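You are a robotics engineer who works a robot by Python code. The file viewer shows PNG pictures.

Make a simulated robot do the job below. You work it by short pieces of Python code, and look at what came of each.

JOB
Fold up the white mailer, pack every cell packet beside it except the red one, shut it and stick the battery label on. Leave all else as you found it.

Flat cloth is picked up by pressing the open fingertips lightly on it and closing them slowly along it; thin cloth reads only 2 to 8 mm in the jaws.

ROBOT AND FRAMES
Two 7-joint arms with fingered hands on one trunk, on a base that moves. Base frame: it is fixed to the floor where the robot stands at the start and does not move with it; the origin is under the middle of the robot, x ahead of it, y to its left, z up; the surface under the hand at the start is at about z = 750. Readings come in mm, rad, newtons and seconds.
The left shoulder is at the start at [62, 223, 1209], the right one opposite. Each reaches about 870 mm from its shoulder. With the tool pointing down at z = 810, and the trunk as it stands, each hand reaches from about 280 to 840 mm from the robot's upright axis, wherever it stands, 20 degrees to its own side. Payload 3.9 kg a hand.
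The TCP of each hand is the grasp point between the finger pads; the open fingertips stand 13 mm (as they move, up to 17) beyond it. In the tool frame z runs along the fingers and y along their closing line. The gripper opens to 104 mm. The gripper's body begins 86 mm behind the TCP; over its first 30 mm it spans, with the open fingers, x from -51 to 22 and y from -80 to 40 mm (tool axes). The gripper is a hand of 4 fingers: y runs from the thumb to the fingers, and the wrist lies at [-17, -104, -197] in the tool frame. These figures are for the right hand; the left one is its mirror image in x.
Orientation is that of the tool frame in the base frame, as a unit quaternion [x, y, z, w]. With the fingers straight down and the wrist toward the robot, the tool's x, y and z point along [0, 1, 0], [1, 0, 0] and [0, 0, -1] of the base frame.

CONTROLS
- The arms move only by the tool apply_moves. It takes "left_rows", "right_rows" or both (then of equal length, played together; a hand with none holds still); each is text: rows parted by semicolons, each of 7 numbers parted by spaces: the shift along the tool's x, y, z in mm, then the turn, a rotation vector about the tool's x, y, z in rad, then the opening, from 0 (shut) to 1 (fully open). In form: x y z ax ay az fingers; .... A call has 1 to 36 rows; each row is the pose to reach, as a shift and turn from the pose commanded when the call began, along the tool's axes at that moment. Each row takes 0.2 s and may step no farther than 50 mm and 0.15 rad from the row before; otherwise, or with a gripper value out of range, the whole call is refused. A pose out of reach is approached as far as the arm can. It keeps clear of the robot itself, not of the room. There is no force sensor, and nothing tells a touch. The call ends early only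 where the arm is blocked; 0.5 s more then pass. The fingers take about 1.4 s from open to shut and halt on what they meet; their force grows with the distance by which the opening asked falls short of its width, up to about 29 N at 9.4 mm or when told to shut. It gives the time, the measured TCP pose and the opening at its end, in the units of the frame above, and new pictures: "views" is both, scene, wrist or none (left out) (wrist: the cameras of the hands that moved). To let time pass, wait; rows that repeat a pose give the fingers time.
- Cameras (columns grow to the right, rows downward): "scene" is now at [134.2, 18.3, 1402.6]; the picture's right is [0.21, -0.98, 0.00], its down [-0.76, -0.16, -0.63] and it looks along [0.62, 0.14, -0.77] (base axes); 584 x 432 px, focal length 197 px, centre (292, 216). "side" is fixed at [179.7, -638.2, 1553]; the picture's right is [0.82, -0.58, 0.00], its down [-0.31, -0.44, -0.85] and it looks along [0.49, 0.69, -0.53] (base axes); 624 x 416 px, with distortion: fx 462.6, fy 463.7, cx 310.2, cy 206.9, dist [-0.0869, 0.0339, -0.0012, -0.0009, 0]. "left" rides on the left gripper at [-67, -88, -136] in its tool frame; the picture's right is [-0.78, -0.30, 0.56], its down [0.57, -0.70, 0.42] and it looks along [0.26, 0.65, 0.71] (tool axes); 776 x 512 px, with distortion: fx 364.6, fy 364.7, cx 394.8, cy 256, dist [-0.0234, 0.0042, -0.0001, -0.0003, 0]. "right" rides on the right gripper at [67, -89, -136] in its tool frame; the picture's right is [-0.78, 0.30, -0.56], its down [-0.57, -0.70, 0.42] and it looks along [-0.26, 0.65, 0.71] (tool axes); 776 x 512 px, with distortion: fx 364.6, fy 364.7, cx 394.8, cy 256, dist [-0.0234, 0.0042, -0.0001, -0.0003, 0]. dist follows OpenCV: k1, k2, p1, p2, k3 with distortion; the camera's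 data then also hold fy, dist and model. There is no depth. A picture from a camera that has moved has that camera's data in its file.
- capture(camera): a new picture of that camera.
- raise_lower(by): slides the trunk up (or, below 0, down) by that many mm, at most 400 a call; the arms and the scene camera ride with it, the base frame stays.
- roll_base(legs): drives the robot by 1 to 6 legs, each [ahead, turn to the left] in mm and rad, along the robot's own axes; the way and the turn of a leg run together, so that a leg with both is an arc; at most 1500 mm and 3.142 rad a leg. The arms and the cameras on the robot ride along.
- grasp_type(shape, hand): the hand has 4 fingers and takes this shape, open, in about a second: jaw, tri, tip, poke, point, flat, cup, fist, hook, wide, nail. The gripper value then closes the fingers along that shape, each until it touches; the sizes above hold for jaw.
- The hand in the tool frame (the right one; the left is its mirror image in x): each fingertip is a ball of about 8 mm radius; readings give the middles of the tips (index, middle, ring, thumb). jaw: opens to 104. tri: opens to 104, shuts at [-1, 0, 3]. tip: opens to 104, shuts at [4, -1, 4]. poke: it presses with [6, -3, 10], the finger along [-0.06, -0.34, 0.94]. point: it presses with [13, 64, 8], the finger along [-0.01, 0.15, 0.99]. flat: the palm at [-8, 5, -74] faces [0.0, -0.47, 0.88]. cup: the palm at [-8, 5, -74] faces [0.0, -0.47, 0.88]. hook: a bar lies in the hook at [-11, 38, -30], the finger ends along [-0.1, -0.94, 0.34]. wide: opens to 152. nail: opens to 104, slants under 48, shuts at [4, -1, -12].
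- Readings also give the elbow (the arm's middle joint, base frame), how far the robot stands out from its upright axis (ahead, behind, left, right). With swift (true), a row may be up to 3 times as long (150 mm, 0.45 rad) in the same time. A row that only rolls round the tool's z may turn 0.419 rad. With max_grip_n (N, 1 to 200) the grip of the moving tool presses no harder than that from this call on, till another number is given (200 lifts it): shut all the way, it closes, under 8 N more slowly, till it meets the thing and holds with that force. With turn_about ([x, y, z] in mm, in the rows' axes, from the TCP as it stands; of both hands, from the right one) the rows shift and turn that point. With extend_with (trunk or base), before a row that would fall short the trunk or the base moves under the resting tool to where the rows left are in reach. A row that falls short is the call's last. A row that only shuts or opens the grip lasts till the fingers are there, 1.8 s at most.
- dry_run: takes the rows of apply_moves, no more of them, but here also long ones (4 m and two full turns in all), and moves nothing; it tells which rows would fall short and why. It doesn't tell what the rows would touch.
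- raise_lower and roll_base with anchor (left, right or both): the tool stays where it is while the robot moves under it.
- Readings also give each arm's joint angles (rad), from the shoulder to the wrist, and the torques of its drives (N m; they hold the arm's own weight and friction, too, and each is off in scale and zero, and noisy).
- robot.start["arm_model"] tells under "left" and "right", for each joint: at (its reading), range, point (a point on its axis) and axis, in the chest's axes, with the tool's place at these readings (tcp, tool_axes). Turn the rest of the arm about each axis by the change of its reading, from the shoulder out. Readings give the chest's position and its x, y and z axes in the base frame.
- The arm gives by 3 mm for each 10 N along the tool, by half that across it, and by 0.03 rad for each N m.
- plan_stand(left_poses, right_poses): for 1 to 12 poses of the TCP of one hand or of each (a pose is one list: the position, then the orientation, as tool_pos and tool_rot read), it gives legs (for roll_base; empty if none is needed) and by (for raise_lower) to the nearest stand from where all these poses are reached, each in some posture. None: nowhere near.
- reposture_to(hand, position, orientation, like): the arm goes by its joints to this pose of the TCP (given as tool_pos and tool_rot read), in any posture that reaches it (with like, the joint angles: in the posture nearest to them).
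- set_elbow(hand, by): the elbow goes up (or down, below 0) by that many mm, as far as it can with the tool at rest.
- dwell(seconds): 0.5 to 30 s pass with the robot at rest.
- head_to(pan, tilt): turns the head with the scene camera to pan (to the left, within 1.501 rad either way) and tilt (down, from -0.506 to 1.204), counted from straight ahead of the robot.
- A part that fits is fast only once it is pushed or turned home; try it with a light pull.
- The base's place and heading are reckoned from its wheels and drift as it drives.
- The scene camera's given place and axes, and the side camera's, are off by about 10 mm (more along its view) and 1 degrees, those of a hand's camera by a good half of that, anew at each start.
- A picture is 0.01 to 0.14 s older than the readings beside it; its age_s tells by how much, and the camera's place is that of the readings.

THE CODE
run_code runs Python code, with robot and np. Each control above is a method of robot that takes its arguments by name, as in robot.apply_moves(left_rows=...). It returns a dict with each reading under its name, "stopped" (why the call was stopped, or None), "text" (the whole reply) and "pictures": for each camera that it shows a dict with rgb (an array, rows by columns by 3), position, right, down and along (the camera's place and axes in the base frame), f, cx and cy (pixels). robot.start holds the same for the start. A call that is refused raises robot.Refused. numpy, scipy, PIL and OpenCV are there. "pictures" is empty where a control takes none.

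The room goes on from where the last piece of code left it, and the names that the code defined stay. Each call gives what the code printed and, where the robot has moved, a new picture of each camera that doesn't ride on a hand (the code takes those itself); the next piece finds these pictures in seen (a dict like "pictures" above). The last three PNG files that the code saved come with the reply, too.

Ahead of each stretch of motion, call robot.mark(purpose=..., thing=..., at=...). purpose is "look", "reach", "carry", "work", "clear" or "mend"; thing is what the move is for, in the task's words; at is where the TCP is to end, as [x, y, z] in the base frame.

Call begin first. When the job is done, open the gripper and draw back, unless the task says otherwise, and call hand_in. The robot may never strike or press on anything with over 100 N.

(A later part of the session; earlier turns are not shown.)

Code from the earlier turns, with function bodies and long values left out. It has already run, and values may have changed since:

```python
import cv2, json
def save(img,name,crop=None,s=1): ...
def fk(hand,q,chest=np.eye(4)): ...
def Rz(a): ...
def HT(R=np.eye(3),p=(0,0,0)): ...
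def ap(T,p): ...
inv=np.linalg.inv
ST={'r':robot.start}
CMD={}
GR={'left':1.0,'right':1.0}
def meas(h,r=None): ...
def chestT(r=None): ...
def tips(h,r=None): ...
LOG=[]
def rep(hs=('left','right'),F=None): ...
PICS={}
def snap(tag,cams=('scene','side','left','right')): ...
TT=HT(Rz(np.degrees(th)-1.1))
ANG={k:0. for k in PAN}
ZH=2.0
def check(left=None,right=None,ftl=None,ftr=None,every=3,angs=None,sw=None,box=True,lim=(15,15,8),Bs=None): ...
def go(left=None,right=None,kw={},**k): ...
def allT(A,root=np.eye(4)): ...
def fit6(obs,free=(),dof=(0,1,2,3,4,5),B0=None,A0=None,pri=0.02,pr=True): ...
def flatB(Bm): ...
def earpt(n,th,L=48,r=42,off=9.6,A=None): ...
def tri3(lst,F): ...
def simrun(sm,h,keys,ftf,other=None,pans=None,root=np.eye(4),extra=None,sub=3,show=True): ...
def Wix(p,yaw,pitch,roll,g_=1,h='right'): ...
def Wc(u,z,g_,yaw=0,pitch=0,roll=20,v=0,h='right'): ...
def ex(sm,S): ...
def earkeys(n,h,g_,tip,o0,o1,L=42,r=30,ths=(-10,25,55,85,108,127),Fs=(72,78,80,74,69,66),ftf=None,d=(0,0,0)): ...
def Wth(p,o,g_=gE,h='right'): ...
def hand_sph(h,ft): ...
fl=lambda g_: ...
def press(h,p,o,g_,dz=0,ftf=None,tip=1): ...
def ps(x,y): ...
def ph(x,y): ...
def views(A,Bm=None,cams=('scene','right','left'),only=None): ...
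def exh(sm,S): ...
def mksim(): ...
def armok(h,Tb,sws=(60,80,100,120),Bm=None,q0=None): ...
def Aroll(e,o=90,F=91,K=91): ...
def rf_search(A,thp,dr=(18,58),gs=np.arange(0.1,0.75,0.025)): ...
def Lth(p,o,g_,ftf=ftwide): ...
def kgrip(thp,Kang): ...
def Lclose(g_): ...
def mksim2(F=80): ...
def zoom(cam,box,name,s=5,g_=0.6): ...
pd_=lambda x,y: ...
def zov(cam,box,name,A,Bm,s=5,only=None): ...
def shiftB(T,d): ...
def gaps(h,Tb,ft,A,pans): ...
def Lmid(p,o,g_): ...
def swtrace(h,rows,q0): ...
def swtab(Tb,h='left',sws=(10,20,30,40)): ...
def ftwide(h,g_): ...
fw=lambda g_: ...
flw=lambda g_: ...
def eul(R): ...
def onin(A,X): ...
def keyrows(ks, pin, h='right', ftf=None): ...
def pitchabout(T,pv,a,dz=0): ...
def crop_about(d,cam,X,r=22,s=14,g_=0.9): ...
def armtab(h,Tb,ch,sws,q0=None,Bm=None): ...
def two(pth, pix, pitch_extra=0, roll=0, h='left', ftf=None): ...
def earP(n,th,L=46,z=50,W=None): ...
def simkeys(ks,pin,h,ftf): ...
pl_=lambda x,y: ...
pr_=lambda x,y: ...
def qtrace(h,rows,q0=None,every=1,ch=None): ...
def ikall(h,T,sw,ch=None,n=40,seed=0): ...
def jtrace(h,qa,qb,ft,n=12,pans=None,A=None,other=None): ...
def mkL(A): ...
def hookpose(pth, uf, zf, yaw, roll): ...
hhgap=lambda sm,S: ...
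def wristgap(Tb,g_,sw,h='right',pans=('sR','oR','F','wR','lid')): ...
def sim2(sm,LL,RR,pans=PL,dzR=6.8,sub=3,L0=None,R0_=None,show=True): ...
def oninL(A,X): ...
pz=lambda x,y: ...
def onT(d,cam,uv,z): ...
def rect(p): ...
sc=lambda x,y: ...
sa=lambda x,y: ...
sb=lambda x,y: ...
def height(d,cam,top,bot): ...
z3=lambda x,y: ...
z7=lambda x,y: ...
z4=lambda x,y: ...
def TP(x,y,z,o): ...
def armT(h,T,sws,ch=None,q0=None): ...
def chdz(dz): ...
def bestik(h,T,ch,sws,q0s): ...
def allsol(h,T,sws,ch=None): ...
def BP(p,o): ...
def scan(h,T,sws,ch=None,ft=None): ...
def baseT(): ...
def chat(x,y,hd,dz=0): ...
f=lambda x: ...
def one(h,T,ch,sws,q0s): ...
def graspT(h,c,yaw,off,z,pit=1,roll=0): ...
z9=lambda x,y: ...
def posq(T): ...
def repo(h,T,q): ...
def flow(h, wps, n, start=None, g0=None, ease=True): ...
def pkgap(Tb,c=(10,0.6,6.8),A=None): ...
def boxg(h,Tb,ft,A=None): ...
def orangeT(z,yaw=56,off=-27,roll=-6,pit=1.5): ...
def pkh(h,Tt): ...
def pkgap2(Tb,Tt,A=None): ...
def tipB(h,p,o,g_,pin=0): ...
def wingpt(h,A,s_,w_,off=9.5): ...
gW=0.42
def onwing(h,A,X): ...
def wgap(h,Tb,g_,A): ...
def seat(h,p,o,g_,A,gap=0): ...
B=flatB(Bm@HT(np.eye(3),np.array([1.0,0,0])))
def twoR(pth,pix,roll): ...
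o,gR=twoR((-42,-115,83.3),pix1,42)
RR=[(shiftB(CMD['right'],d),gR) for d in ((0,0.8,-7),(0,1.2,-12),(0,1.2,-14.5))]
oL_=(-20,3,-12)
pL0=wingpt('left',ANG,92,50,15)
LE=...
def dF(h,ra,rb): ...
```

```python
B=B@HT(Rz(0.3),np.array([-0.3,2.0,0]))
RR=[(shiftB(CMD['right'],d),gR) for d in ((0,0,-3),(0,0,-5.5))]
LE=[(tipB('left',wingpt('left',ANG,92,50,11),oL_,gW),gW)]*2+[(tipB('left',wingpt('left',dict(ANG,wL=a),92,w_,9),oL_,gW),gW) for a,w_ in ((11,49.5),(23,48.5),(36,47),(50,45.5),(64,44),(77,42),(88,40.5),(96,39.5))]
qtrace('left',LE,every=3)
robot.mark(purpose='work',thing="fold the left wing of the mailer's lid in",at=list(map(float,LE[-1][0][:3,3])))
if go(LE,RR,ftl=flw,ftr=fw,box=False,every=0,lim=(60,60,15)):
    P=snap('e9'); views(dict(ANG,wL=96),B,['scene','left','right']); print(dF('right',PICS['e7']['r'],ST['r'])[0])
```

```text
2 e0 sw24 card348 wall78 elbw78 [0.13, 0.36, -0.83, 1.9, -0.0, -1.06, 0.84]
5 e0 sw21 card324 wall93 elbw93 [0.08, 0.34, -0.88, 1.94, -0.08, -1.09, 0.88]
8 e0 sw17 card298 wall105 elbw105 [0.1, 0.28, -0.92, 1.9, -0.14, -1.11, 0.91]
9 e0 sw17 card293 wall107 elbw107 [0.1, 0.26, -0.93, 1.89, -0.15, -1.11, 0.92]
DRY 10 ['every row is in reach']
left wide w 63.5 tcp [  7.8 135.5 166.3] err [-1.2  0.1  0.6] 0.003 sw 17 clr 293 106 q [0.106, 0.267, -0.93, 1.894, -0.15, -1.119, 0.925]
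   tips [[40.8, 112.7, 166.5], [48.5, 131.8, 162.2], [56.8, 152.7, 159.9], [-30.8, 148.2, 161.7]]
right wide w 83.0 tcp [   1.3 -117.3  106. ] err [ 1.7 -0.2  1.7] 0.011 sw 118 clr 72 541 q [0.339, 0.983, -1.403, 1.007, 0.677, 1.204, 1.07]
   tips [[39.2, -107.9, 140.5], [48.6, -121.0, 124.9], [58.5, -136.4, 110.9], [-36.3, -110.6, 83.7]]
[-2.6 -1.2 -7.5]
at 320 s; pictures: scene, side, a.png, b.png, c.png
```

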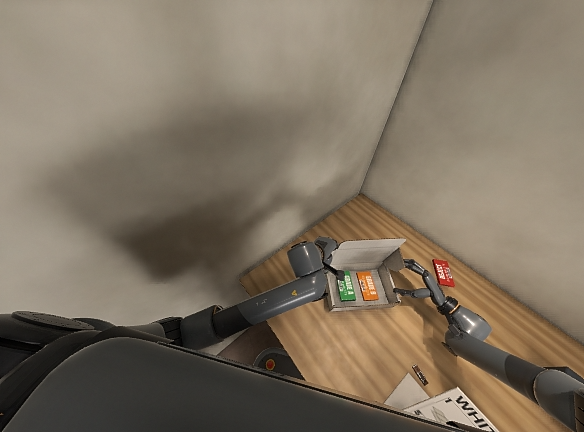

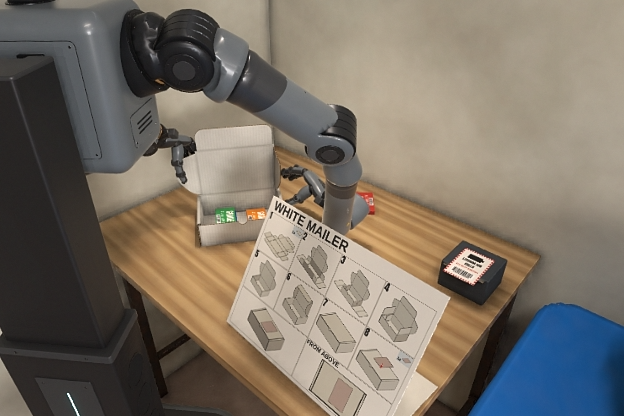

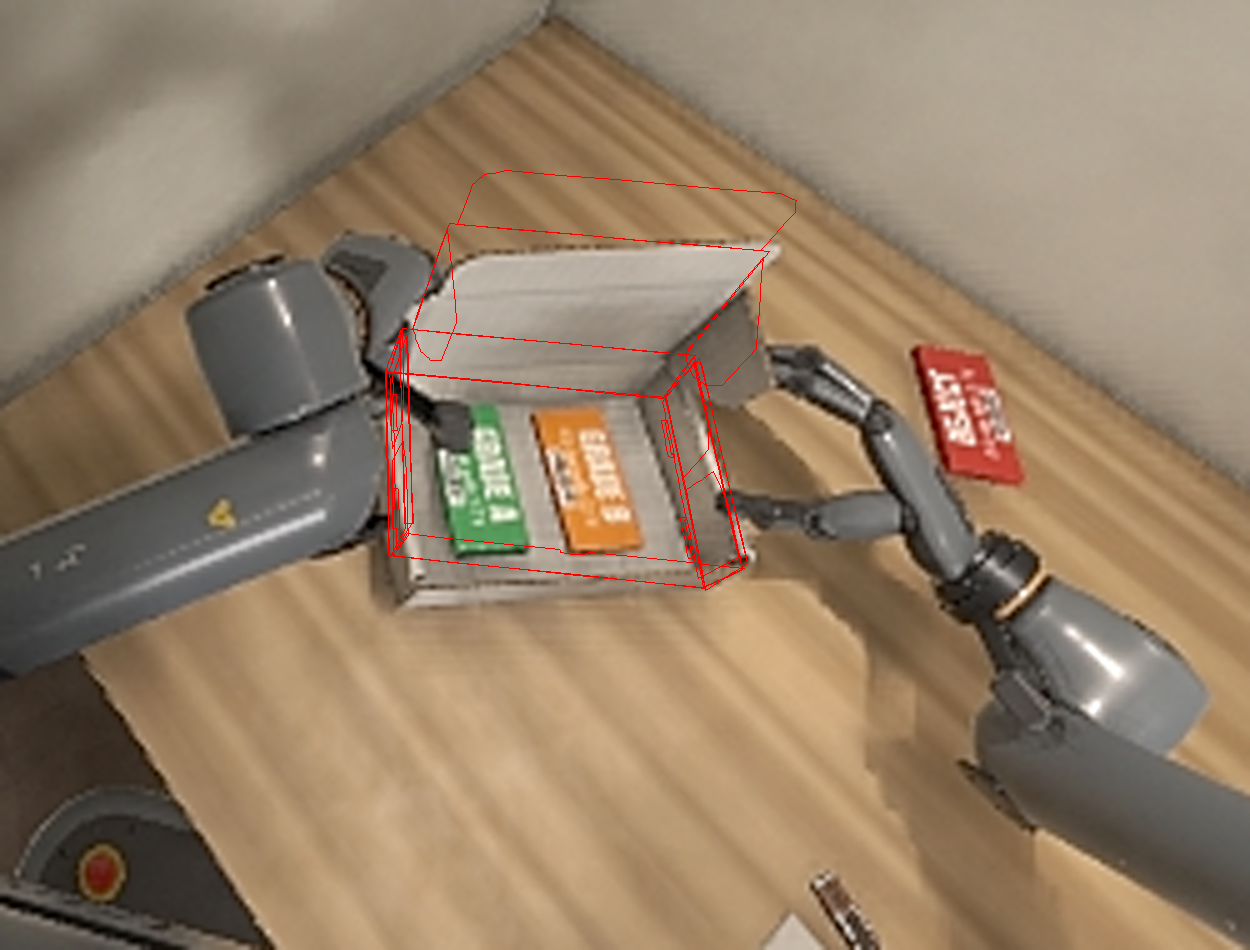

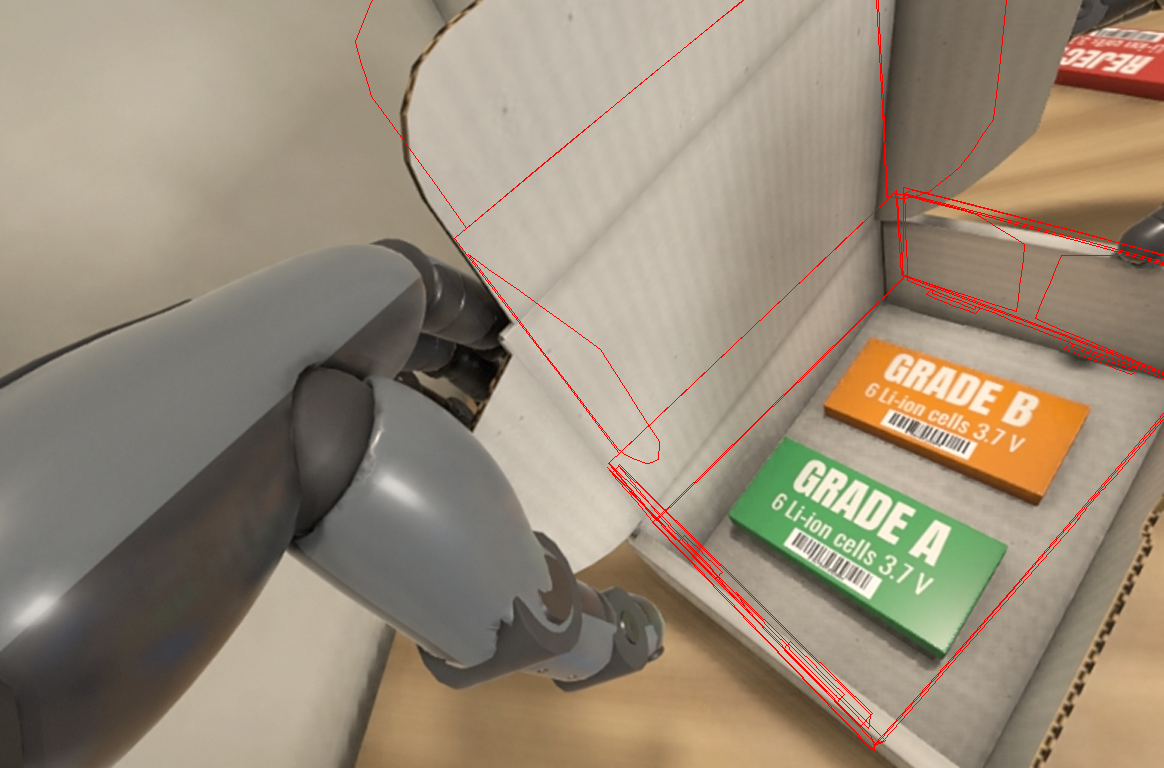

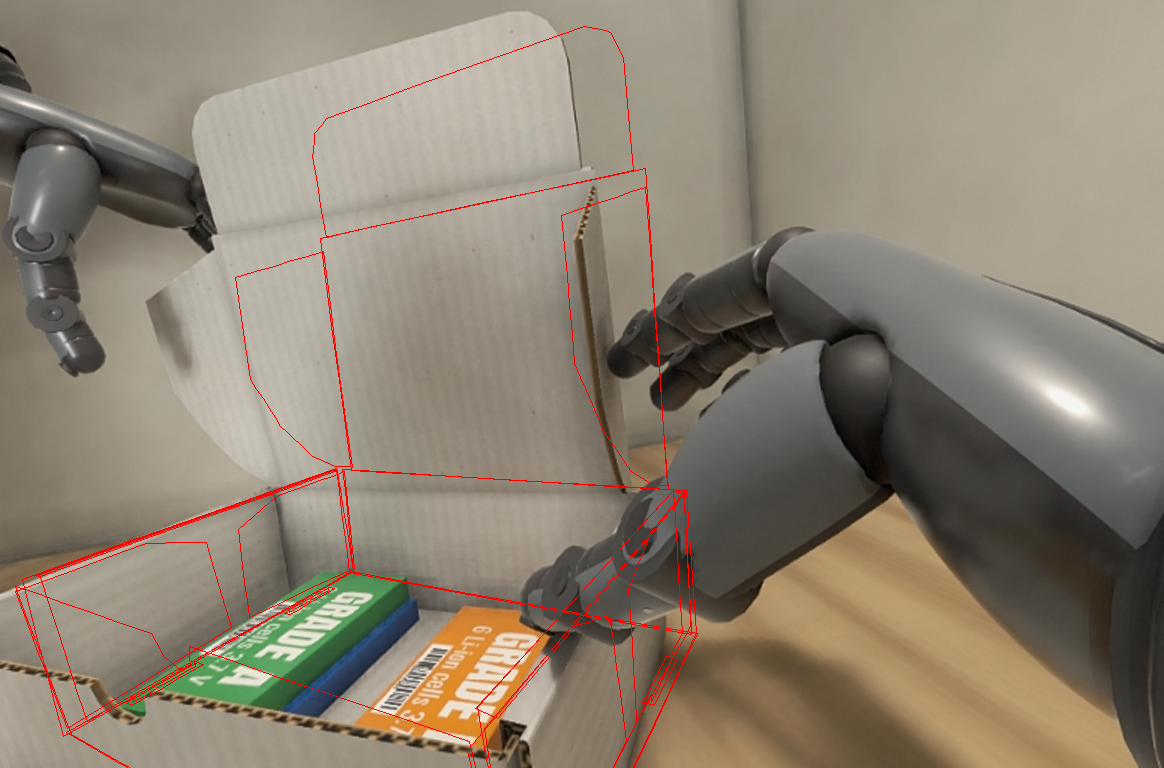

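```python
obs=[(P,'right','lid',(294,-107.5),ph(594,167)),(P,'right','lid',(294,107.5),ph(213,235)),(P,'right','wR',(267,-169),ph(578,240)),(P,'right','wR',(213,-169),ph(602,412)),(P,'right','floor',(74.5,110.7),ph(289,589)),(P,'right','lid',(147,107.5),ph(277,485)),(P,'right','wL',(267,169),ph(147,302)),(P,'right','wL',(213,169),ph(176,394)),
     (P,'left','lid',(294,107.5),ph(501,336)),(P,'left','floor',(74.5,-110.7),ph(884,303)),(P,'left','wR',(213,-169),ph(1035,133)),(P,'left','lid',(147,-107.5),ph(877,218)),
     (P,'scene','floor',(-76,118),ps(402,607)),(P,'scene','F',(-146,-116),ps(757,557)),(P,'scene','wR',(267,-169),ps(772,388))]
Bm,A_=fit6(obs,free=('lid','wL','wR','K'),dof=(0,1,5),A0=dict(ANG,wR=75,lid=10),pri=0.02)
print(onwing('right',A_,ap(inv(Bm),tips('right'))[0]),onwing('left',A_,ap(inv(Bm),tips('left'))),ap(inv(Bm),tips('right')).round())
views(A_,Bm,['scene','left','right']); print(ap(inv(TT),Bm[:3,3]),np.degrees(np.arctan2(*(inv(TT)@Bm)[[1,0],0])))
```

```text
pose [-18.6   5.1   0.    0.    0.    8.4] {'lid': 14.4, 'wL': 3.0, 'wR': 80.5, 'K': 84.2} res [-3.8  0.1 -1.6  1.6 -1.1 -0.4 -2.  -9.   3.7  5.9  7.9 -1.1 -1.6 -1.7  0.  -4.5  2.6  2.1  1.7 -1.   1.6 -3.2 -5.6 -0.1 -0.6  0.  -0.8  2.8  1.4 -0.2]
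[[73.3, 32.7, 7.4]] [[94.0, -10.1, 5.7], [88.2, 7.1, 16.3], [84.2, 26.0, 28.1], [99.2, 39.0, -57.4]] [[  41. -120.  140.]
 [  48. -135.  125.]
 [  56. -151.  111.]
 [ -34. -112.   84.]]
[705.9 207.3 801. ] 53.27226607598051
at 320 s; pictures: a.png, b.png, c.png
```

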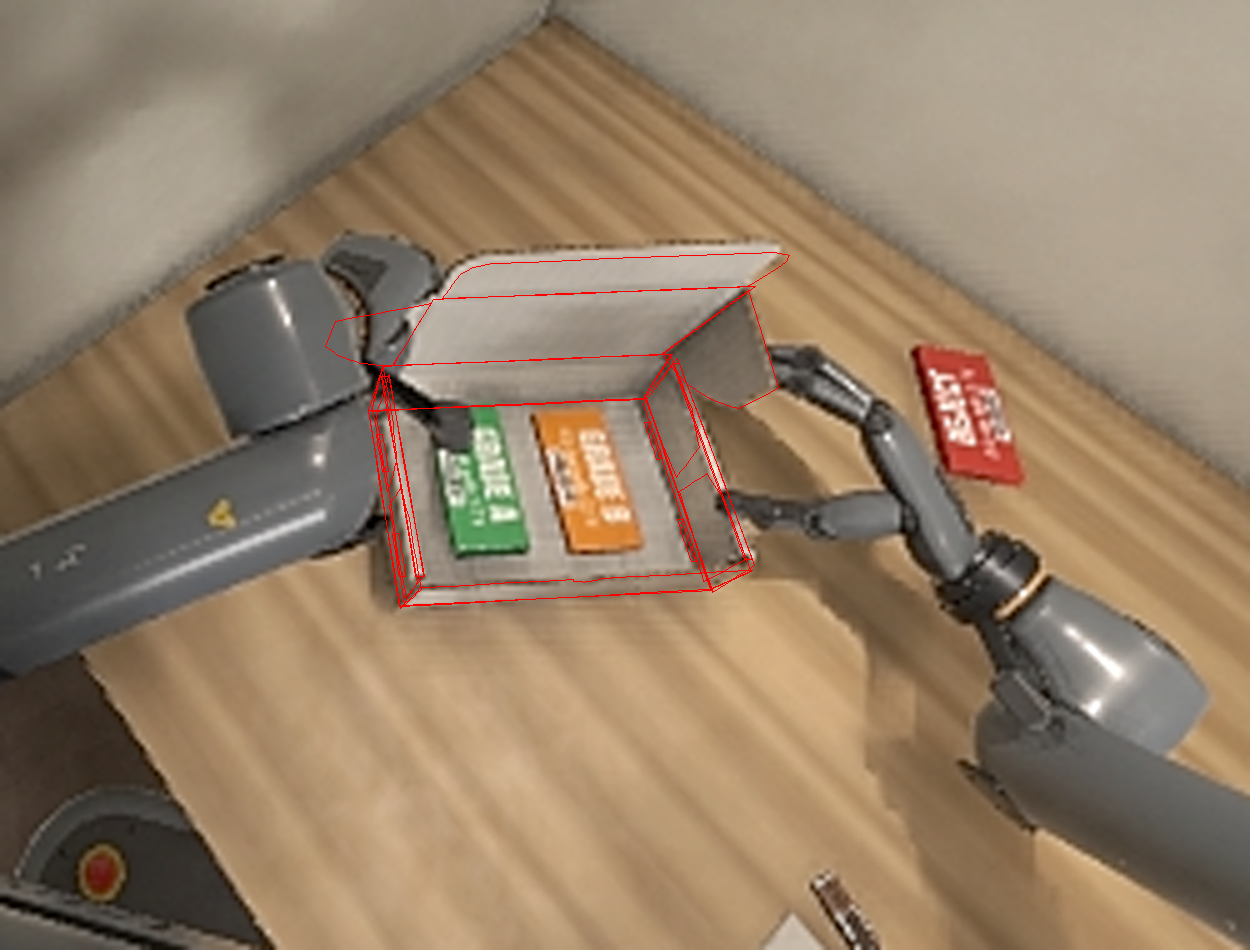

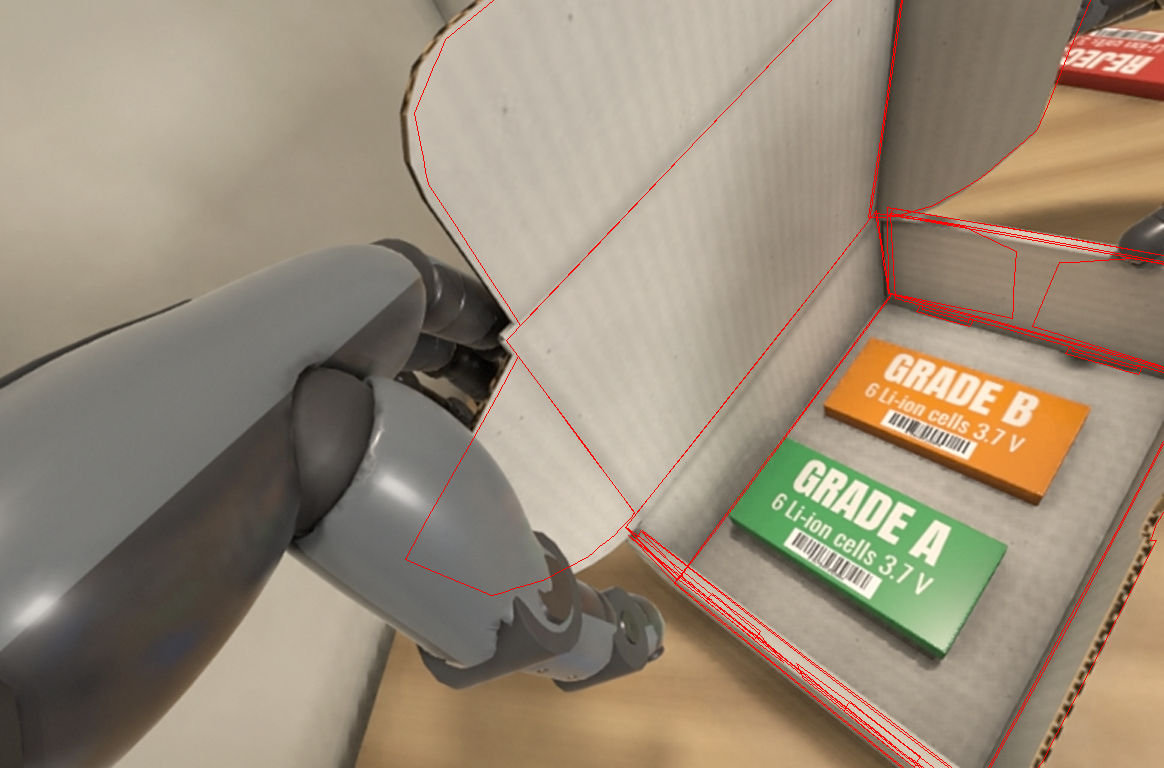

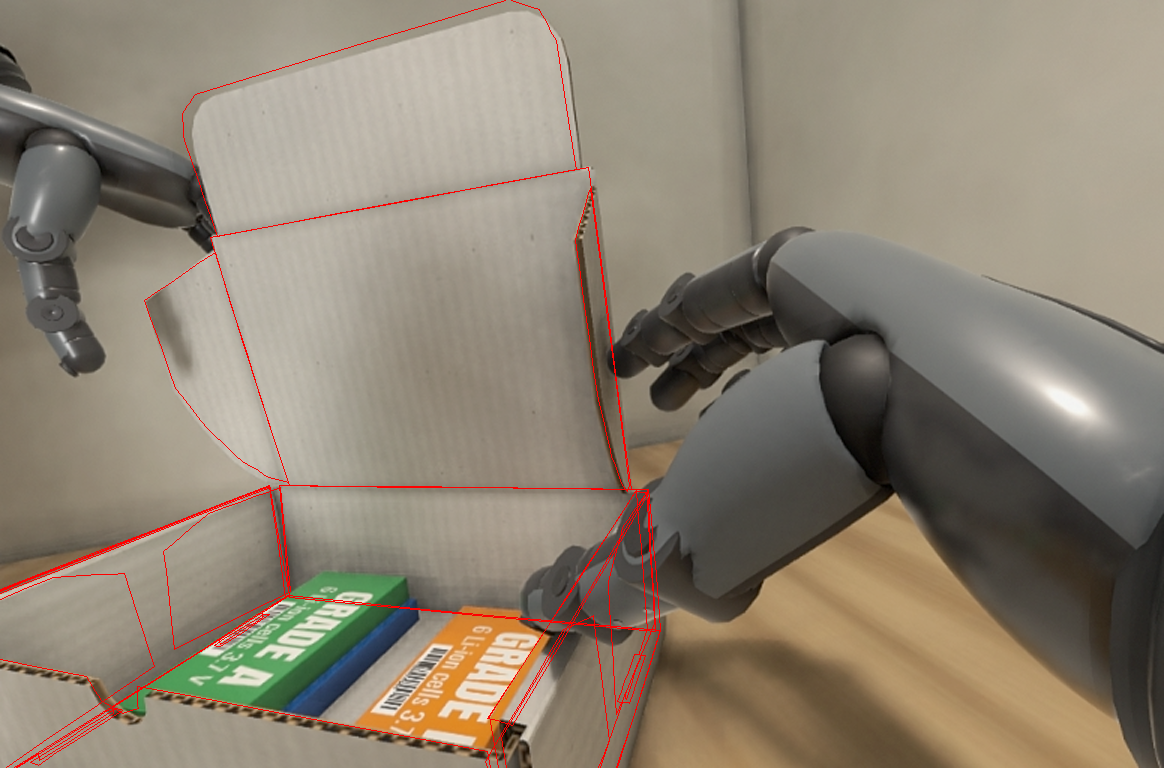

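```python
import inspect
P=snap('c3a')
B=flatB(Bm); ANG.update({k:float(A_[k]) for k in ('K','lid','wL','wR','tuck','F') if k in A_})
print(ANG)
views(ANG,B)
rep()
```

```text
{'floor': 0.0, 'F': 85.99150350320387, 'K': 84.22426832586778, 'lid': 14.44103179064966, 'tuck': 2.579693200075892, 'eFL': 90, 'eKL': 90, 'wL': 3.0476966596909714, 'oL': 90, 'sL': 84, 'iL': 96, 'eFR': 90, 'eKR': 90, 'wR': 80.54074916552909, 'oR': 90, 'sR': 82, 'iR': 98}
left wide w 63.5 tcp [ 45.2 125.2 166.3] err [-1.2  0.3  0.6] 0.003 sw 17 clr 293 106 q [0.106, 0.267, -0.93, 1.894, -0.15, -1.119, 0.925]
   tips [[74.5, 97.8, 166.5], [84.9, 115.5, 162.2], [96.2, 135.0, 159.9], [8.9, 143.4, 161.7]]
right wide w 83.0 tcp [   1.8 -124.   106. ] err [ 1.7 -0.4  1.7] 0.011 sw 118 clr 72 541 q [0.339, 0.983, -1.403, 1.007, 0.677, 1.204, 1.07]
   tips [[40.7, -120.2, 140.5], [48.1, -134.6, 124.9], [55.6, -151.3, 110.9], [-34.4, -112.0, 83.7]]
at 320 s; pictures: a.png, b.png, c.png
```

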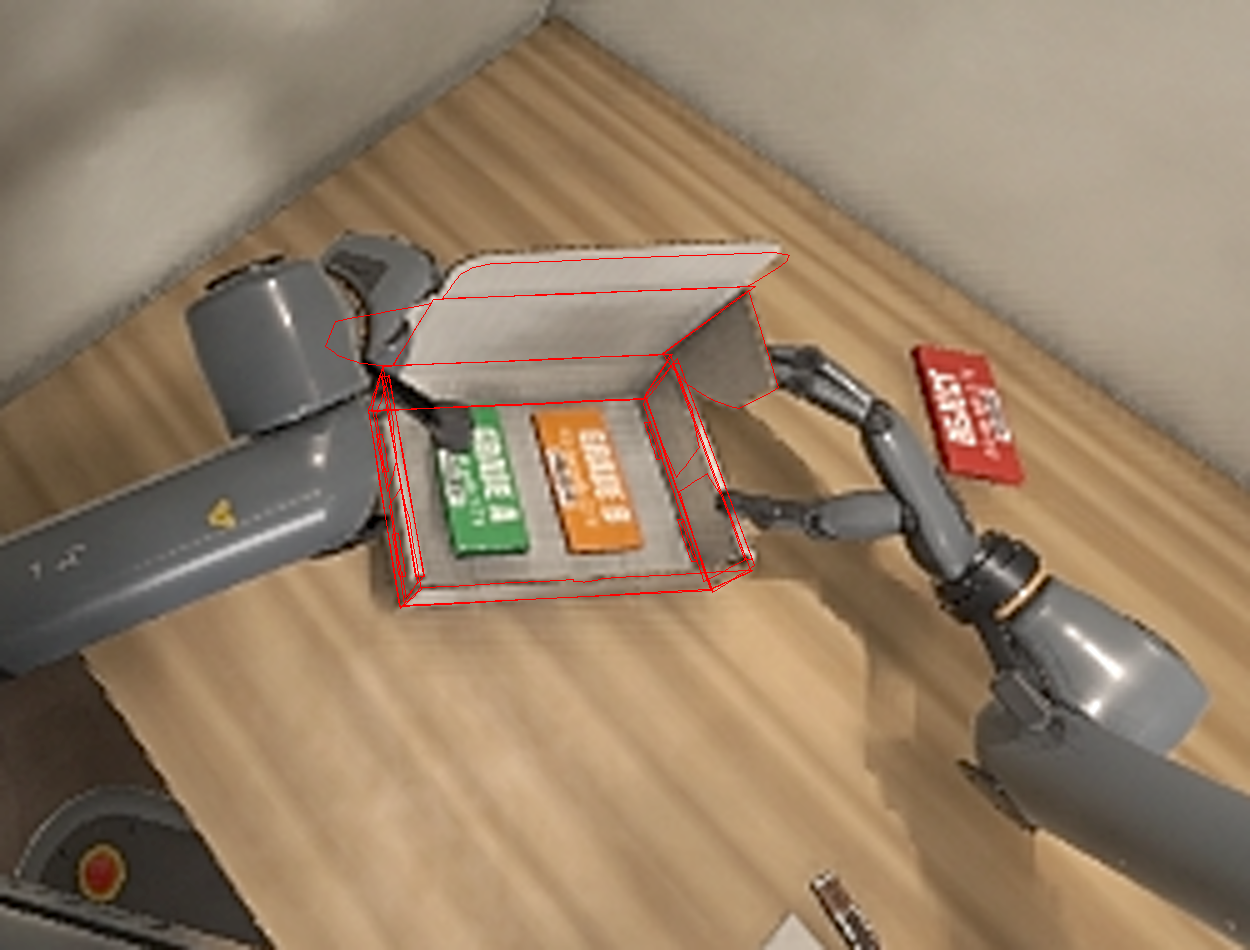

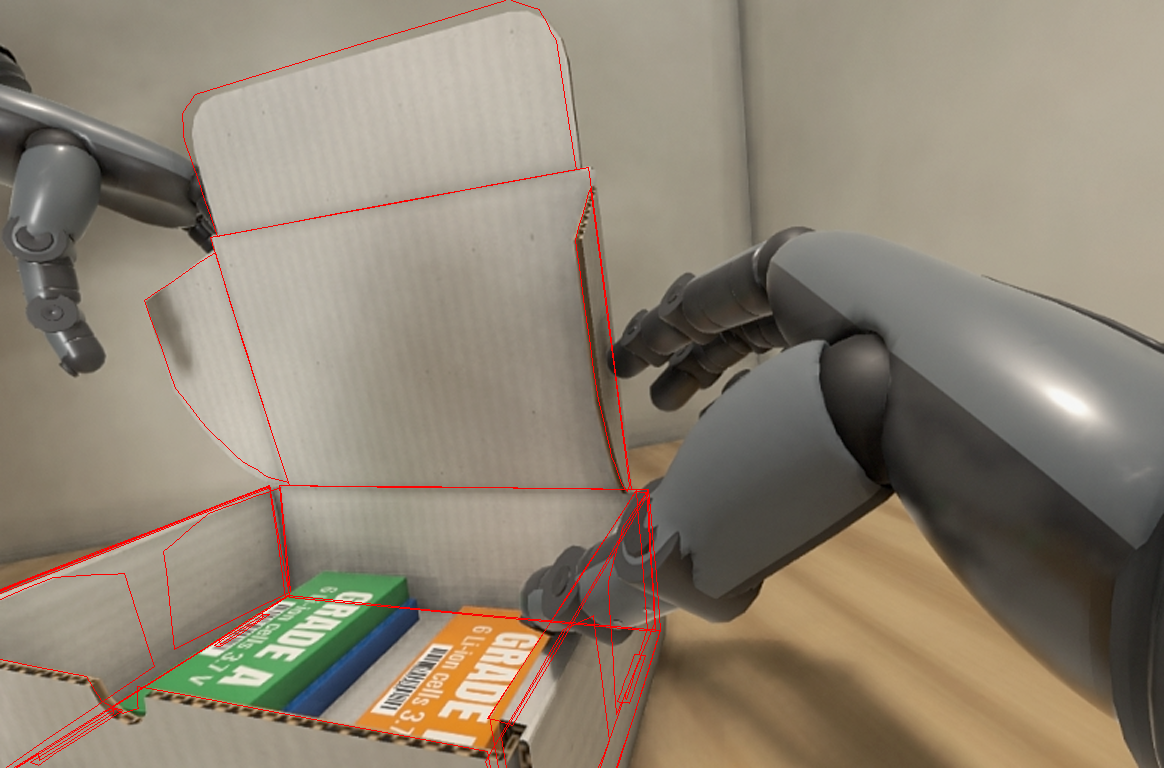

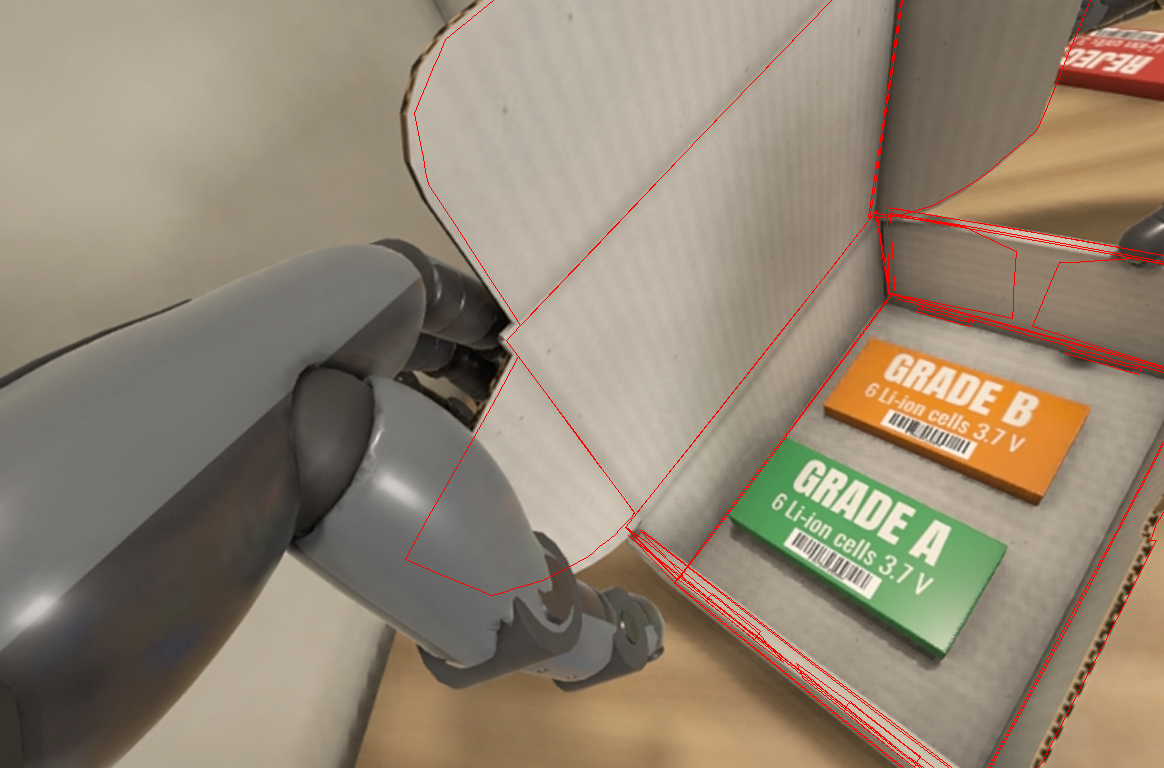

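```python
for h in ('left','right'):
    Tb=inv(B)@CMD[h]; print(h,'cmd',Tb[:3,3].round(1),eul(Tb[:3,:3]),GR[h], 'model tips',ap(Tb,ftwide(h,GR[h])).round(1).tolist())
    print('  ft read',ST['r'][h+'_fingertips'],' model',ftwide(h,GR[h]).round(1).tolist())
    print('  onwing',onwing(h,ANG,ap(inv(B),tips(h))[0]))
def APhi(phi,**k):
    A=dict(ANG); A['lid']=phi+90-A['K']; A.update(k); return A
print(ap(allT(ANG)['lid'],np.array([[146.5,0,ZH],[294,0,ZH]])))
for th in (0,20,40,60,80,100):
    print(th,wingpt('left',APhi(4,wL=th),88,48).round(1))
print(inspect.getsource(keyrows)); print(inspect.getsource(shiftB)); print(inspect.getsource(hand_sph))
print(flw,fw)
```

```text
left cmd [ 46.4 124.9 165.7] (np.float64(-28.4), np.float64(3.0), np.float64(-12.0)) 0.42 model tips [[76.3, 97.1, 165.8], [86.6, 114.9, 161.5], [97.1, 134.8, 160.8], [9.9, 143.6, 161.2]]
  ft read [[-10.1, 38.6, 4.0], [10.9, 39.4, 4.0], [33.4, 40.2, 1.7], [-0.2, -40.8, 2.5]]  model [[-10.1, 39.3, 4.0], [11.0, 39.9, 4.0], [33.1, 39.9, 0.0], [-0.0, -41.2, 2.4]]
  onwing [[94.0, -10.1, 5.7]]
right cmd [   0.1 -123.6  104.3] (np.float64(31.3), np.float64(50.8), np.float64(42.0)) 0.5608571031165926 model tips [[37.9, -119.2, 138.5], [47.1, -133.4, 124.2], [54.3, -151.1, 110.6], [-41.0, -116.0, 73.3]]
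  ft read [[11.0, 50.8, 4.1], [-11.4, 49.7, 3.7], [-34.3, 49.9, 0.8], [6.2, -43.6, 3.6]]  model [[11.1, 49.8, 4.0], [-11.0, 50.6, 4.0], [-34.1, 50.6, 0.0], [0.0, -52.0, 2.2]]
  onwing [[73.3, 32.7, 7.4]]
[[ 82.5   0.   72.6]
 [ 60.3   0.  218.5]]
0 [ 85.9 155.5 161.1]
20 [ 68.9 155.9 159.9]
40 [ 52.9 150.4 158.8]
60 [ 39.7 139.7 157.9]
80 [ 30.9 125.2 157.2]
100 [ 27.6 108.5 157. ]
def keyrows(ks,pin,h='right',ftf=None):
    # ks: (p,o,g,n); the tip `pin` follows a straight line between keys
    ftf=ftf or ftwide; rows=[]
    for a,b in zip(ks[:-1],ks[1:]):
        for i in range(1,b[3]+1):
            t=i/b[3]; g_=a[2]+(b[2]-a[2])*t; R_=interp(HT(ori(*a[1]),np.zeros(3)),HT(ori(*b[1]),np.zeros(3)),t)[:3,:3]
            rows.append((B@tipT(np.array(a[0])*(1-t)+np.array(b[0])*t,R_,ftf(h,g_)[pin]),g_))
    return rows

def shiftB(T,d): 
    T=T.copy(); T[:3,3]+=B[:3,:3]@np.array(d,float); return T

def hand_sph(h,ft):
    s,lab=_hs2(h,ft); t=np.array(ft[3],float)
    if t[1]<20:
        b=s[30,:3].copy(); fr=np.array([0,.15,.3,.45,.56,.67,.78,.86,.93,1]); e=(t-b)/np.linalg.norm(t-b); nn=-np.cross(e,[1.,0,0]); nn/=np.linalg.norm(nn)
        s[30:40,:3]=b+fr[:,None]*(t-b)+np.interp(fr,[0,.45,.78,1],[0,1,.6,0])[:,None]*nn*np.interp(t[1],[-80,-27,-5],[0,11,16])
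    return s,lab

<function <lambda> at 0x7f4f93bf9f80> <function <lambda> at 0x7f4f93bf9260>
at 320 s; pictures: none, as the robot has not moved
```

```python
for i in range(-16,0):
    r=LOG[i]
    print(i,r.get('time'),'L',r['left_gripper_width'],r['left_fingertips'][3],r['left_fingertips'][0],ap(inv(B),tips('left',r))[3].round(1),'R',r['right_gripper_width'],r['right_fingertips'][3],r['right_fingertips'][0],ap(inv(B),tips('right',r))[3].round(1), eul((inv(B)@meas('right',r))[:3,:3]))
    print('     tq R',r['right_joint torques'])
print(LOG[-1]['text'])
```

```text
-16 None L 49.2 [0.0, -33.3, 3.3] [-9.5, 33.4, 4.1] [-175.8  100.6    8.3] R 50.3 [0.0, -34.0, 3.0] [9.7, 32.5, 4.5] [-203.5 -492.8    8.8] (np.float64(2.9), np.float64(1.4), np.float64(-5.8))
     tq R [7.12, 11.1, 2.38, -4.36, 0.98, 0.07, 0.04]
-15 None L 49.5 [0.0, -33.3, 3.3] [-9.5, 33.4, 4.1] [-177.1  101.1   34.1] R 49.4 [0.2, -33.3, 3.1] [9.7, 32.5, 4.5] [-203.2 -492.3   32.9] (np.float64(2.8), np.float64(1.3), np.float64(-5.7))
     tq R [8.98, 12.2, 2.8, -4.7, 1.05, 0.28, 0.05]
-14 None L 49.5 [0.0, -33.3, 3.3] [-9.5, 33.4, 4.1] [-175.4  102.   115.5] R 49.4 [0.2, -33.3, 3.1] [9.7, 32.5, 4.5] [-203.4 -492.   114.8] (np.float64(2.8), np.float64(1.3), np.float64(-5.7))
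     tq R [8.91, 12.05, 2.96, -4.39, 1.0, 0.21, 0.07]
-13 None L 49.4 [0.0, -33.3, 3.3] [-9.5, 33.4, 4.1] [ 30.6  31.9 114. ] R 49.4 [0.2, -33.3, 3.1] [9.7, 32.5, 4.5] [-203.2 -491.9  114.6] (np.float64(2.8), np.float64(1.3), np.float64(-5.7))
     tq R [8.04, 12.11, 2.93, -4.92, 1.1, 0.15, 0.04]
-12 None L 64.5 [-0.8, -39.4, 3.1] [-10.1, 38.6, 4.0] [ 20.7  65.7 129.9] R 49.1 [1.5, -32.6, 3.0] [9.7, 32.5, 4.5] [ -10.7 -209.5  119.7] (np.float64(74.1), np.float64(1.4), np.float64(-5.9))
     tq R [14.89, 5.84, 5.7, -1.8, 1.18, 0.39, 0.02]
-11 None L 64.7 [-0.2, -41.0, 2.0] [-10.1, 38.6, 4.0] [ 25.4 151.8 219.5] R 49.0 [-0.3, -34.1, 3.1] [9.6, 32.3, 3.8] [ -10.4 -212.5  120.1] (np.float64(73.9), np.float64(1.4), np.float64(-5.8))
     tq R [15.33, 6.72, 5.35, -1.72, 1.0, 0.29, 0.0]
-10 None L 64.7 [-0.2, -41.0, 2.0] [-10.1, 38.6, 4.0] [ 23.3 152.6 219. ] R 48.9 [-0.3, -34.1, 3.1] [9.6, 32.3, 3.8] [  20.  -121.9   13.3] (np.float64(80.9), np.float64(1.5), np.float64(-6.2))
     tq R [14.71, 4.91, 4.06, -1.75, 0.47, 0.0, 0.13]
-9 None L 64.7 [-0.2, -41.0, 2.0] [-10.1, 38.6, 4.0] [ 73.9 146.9 168. ] R 65.3 [0.3, -42.1, 2.6] [10.3, 39.5, 4.6] [  37.  -244.4  167.2] (np.float64(20.2), np.float64(2.9), np.float64(12.2))
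     tq R [16.32, 5.9, 5.96, -2.14, 1.01, 0.13, 0.02]
-8 None L 64.7 [-0.2, -41.0, 2.0] [-10.1, 38.6, 4.0] [ 73.2 146.4 167.2] R 65.3 [0.3, -42.1, 2.6] [10.3, 39.5, 4.6] [   3.9 -200.1  165.5] (np.float64(19.7), np.float64(2.8), np.float64(12.2))
     tq R [13.65, 5.94, 6.11, -0.85, 0.66, 0.39, 0.07]
-7 None L 64.7 [-0.2, -41.0, 2.0] [-10.1, 38.6, 4.0] [ 72.  188.  118.6] R 65.6 [0.3, -42.1, 2.6] [10.3, 39.5, 4.6] [   9.7 -216.4  162.8] (np.float64(19.6), np.float64(2.9), np.float64(12.2))
     tq R [15.15, 5.8, 5.98, -1.86, 0.72, 0.2, 0.04]
-6 None L 64.8 [-0.2, -41.0, 2.0] [-10.1, 38.6, 4.0] [ 33.9 166.8 117. ] R 63.9 [0.3, -42.1, 2.6] [10.1, 40.3, 3.6] [ -13.9 -193.4  165.3] (np.float64(19.6), np.float64(2.9), np.float64(12.3))
     tq R [14.12, 5.56, 5.93, -0.55, 0.41, 0.44, 0.09]
-5 None L 64.8 [-0.2, -41.0, 2.0] [-10.1, 38.6, 4.0] [ 34.6 106.7  92.2] R 65.2 [0.3, -42.1, 2.6] [9.6, 40.1, 4.5] [ -13.8 -209.9  151.7] (np.float64(18.1), np.float64(3.0), np.float64(12.2))
     tq R [13.58, 6.15, 5.75, -1.52, 0.69, 0.3, 0.0]
-4 None L 66.0 [1.2, -38.3, 3.6] [-10.1, 38.6, 4.0] [ 41.1 100.5  82.8] R 65.1 [0.3, -42.1, 2.6] [9.6, 40.1, 4.5] [ -41.6 -151.9  151.1] (np.float64(17.9), np.float64(3.0), np.float64(12.2))
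     tq R [12.61, 5.44, 5.62, 1.04, -0.07, 0.67, 0.07]
-3 None L 67.2 [1.2, -38.3, 3.6] [-10.1, 38.6, 4.0] [ 42.8 101.1  83.2] R 85.2 [0.4, -50.7, 3.6] [12.1, 53.1, 4.2] [ -40.5 -117.6   91.8] (np.float64(31.0), np.float64(51.0), np.float64(42.1))
     tq R [10.96, 6.7, 4.29, 0.16, -0.31, 0.75, 0.01]
-2 None L 64.4 [-0.2, -40.8, 2.5] [-10.1, 38.6, 4.0] [ 71.4 176.9 160.7] R 83.6 [3.1, -45.7, 3.7] [11.0, 48.6, 4.2] [ -36.6 -114.9   83.5] (np.float64(31.0), np.float64(50.8), np.float64(42.2))
     tq R [7.76, 6.26, 3.04, -1.03, -0.54, 0.37, -0.15]
-1 None L 63.5 [-0.2, -40.8, 2.5] [-10.1, 38.6, 4.0] [  8.9 143.4 161.7] R 83.0 [6.2, -43.6, 3.6] [11.0, 50.8, 4.1] [ -34.4 -112.    83.7] (np.float64(30.8), np.float64(50.6), np.float64(42.5))
     tq R [6.05, 6.27, 2.32, -1.33, -0.32, -0.43, -0.42]
clock: 319.9
left_tool_pos: [558.6, 435.4, 967.3]
left_tool_rot: [0.447, 0.888, -0.023, 0.105]
left_gripper_width: 63.5
left_shape: wide
left_fingertips: [[-10.1, 38.6, 4.0], [10.9, 39.4, 4.0], [33.4, 40.2, 1.7], [-0.2, -40.8, 2.5]]
left_joint angles: [0.106, 0.267, -0.93, 1.894, -0.15, -1.119, 0.925]
left_joint torques: [7.9, -3.59, 1.44, 8.1, -0.8, 0.76, 0.0]
left_elbow: [89.4, 405.3, 1100.1]
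right_tool_pos: [764.8, 288.9, 907.0]
right_tool_rot: [0.116, 0.849, 0.383, -0.346]
right_gripper_width: 83.0
right_shape: wide
right_fingertips: [[11.0, 50.8, 4.1], [-11.4, 49.7, 3.7], [-34.3, 49.9, 0.8], [6.2, -43.6, 3.6]]
right_joint angles: [0.339, 0.983, -1.403, 1.007, 0.677, 1.204, 1.07]
right_joint torques: [6.05, 6.27, 2.32, -1.33, -0.32, -0.43, -0.42]
right_elbow: [658.1, -38.0, 1214.3]
left joints allow a turn about the tool's z of: [4.363, -0.698]
right joints allow a turn about the tool's z of: [1.222, -0.349]
trunk travel left (down, up): [-835.0, 105.0]
robot x, y, heading: [214.6, 132.3, 0.85]
stands out: [552.0, 237.0, 343.0, 549.0]
chest position: [218.8, 130.7, 1382.3]
chest axes: [[0.6581, 0.753, 0.0003], [-0.753, 0.6581, 0.0001], [-0.0001, -0.0003, 1.0]]
head pan, tilt: [0.215, 0.883]
at 320 s; pictures: none, as the robot has not moved
```

```python
print(dF('right',LOG[-3],LOG[-2])); print(dF('right',LOG[-3],LOG[-1]))
print(dF('left',LOG[-5],LOG[-4]))
for i in range(-6,0): print(LOG[i]['clock'],LOG[i]['left_joint torques'],LOG[i]['right_joint torques'])
def dFp(h,ra,rb,k=3):
    q=np.array(rb[h+'_joint angles']); F,pts,ax=fk(h,q,chestT()); p=ap(F,np.array(rb[h+'_fingertips'][k],float)); J=np.cross(ax,p-pts)/1000
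    return (J@B[:3,:3]).round(3)
print(dFp('right',LOG[-3],LOG[-1])); print(dFp('right',LOG[-3],LOG[-1],0))
save(zoom(P,'right',(300,280,520,500),5) if False else cv2.resize(P['right']['rgb'][300:512,300:520],None,fx=5,fy=5,interpolation=cv2.INTER_CUBIC),'a.png')
save(cv2.resize(P['left']['rgb'][90:240,620:776],None,fx=6,fy=6,interpolation=cv2.INTER_CUBIC),'b.png')
save(cv2.resize(P['side']['rgb'],None,fx=2,fy=2,interpolation=cv2.INTER_CUBIC),'c.png')
```

```text
(array([-2.2, -0.3, -4.4]), array([-3.2, -0.4, -1.2, -1.2, -0.2, -0.4, -0.2]), array([ 0.5,  0.4, -0.7,  0.4, -0.2, -0.4, -0.1]))
(array([-2.8, -0.8, -7.5]), array([-4.9, -0.4, -2. , -1.5, -0. , -1.2, -0.4]), array([ 0.8,  0.4, -0.9,  0.1, -0.6, -0.2, -0. ]))
(array([  2.7,  -2.7, -13. ]), array([-3.1,  3. ,  0.1, -5.1,  1.6,  0.6, -0.1]), array([-0.2, -0. ,  0.2,  0.2,  0. ,  0.3, -0. ]))
305.1 [4.83, -2.63, 0.71, 7.68, -0.7, -0.09, 0.11] [14.12, 5.56, 5.93, -0.55, 0.41, 0.44, 0.09]
306.6 [5.42, -6.85, -0.3, 7.36, -0.83, -0.26, 0.08] [13.58, 6.15, 5.75, -1.52, 0.69, 0.3, 0.0]
309.0 [2.34, -3.83, -0.21, 2.26, 0.73, 0.35, 0.03] [12.61, 5.44, 5.62, 1.04, -0.07, 0.67, 0.07]
311.3 [1.12, -4.23, -1.53, 2.12, 0.71, 0.48, 0.01] [10.96, 6.7, 4.29, 0.16, -0.31, 0.75, 0.01]
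317.5 [9.57, -0.92, 3.43, 7.71, -1.27, 0.76, 0.08] [7.76, 6.26, 3.04, -1.03, -0.54, 0.37, -0.15]
319.9 [7.9, -3.59, 1.44, 8.1, -0.8, 0.76, 0.0] [6.05, 6.27, 2.32, -1.33, -0.32, -0.43, -0.42]
[[ 0.5 -0.   0.4]
 [-0.1 -0.6  0.1]
 [ 0.3 -0.2  0.3]
 [ 0.1  0.4  0.1]
 [ 0.1 -0.1  0.1]
 [-0.   0.1  0.2]
 [-0.   0.   0.1]]
[[ 0.5  0.   0.4]
 [-0.1 -0.5  0.1]
 [ 0.3 -0.2  0.3]
 [ 0.   0.4  0.1]
 [ 0.1 -0.2  0.1]
 [-0.1  0.1  0.2]
 [ 0.  -0.   0. ]]
at 320 s; pictures: a.png, b.png, c.png
```

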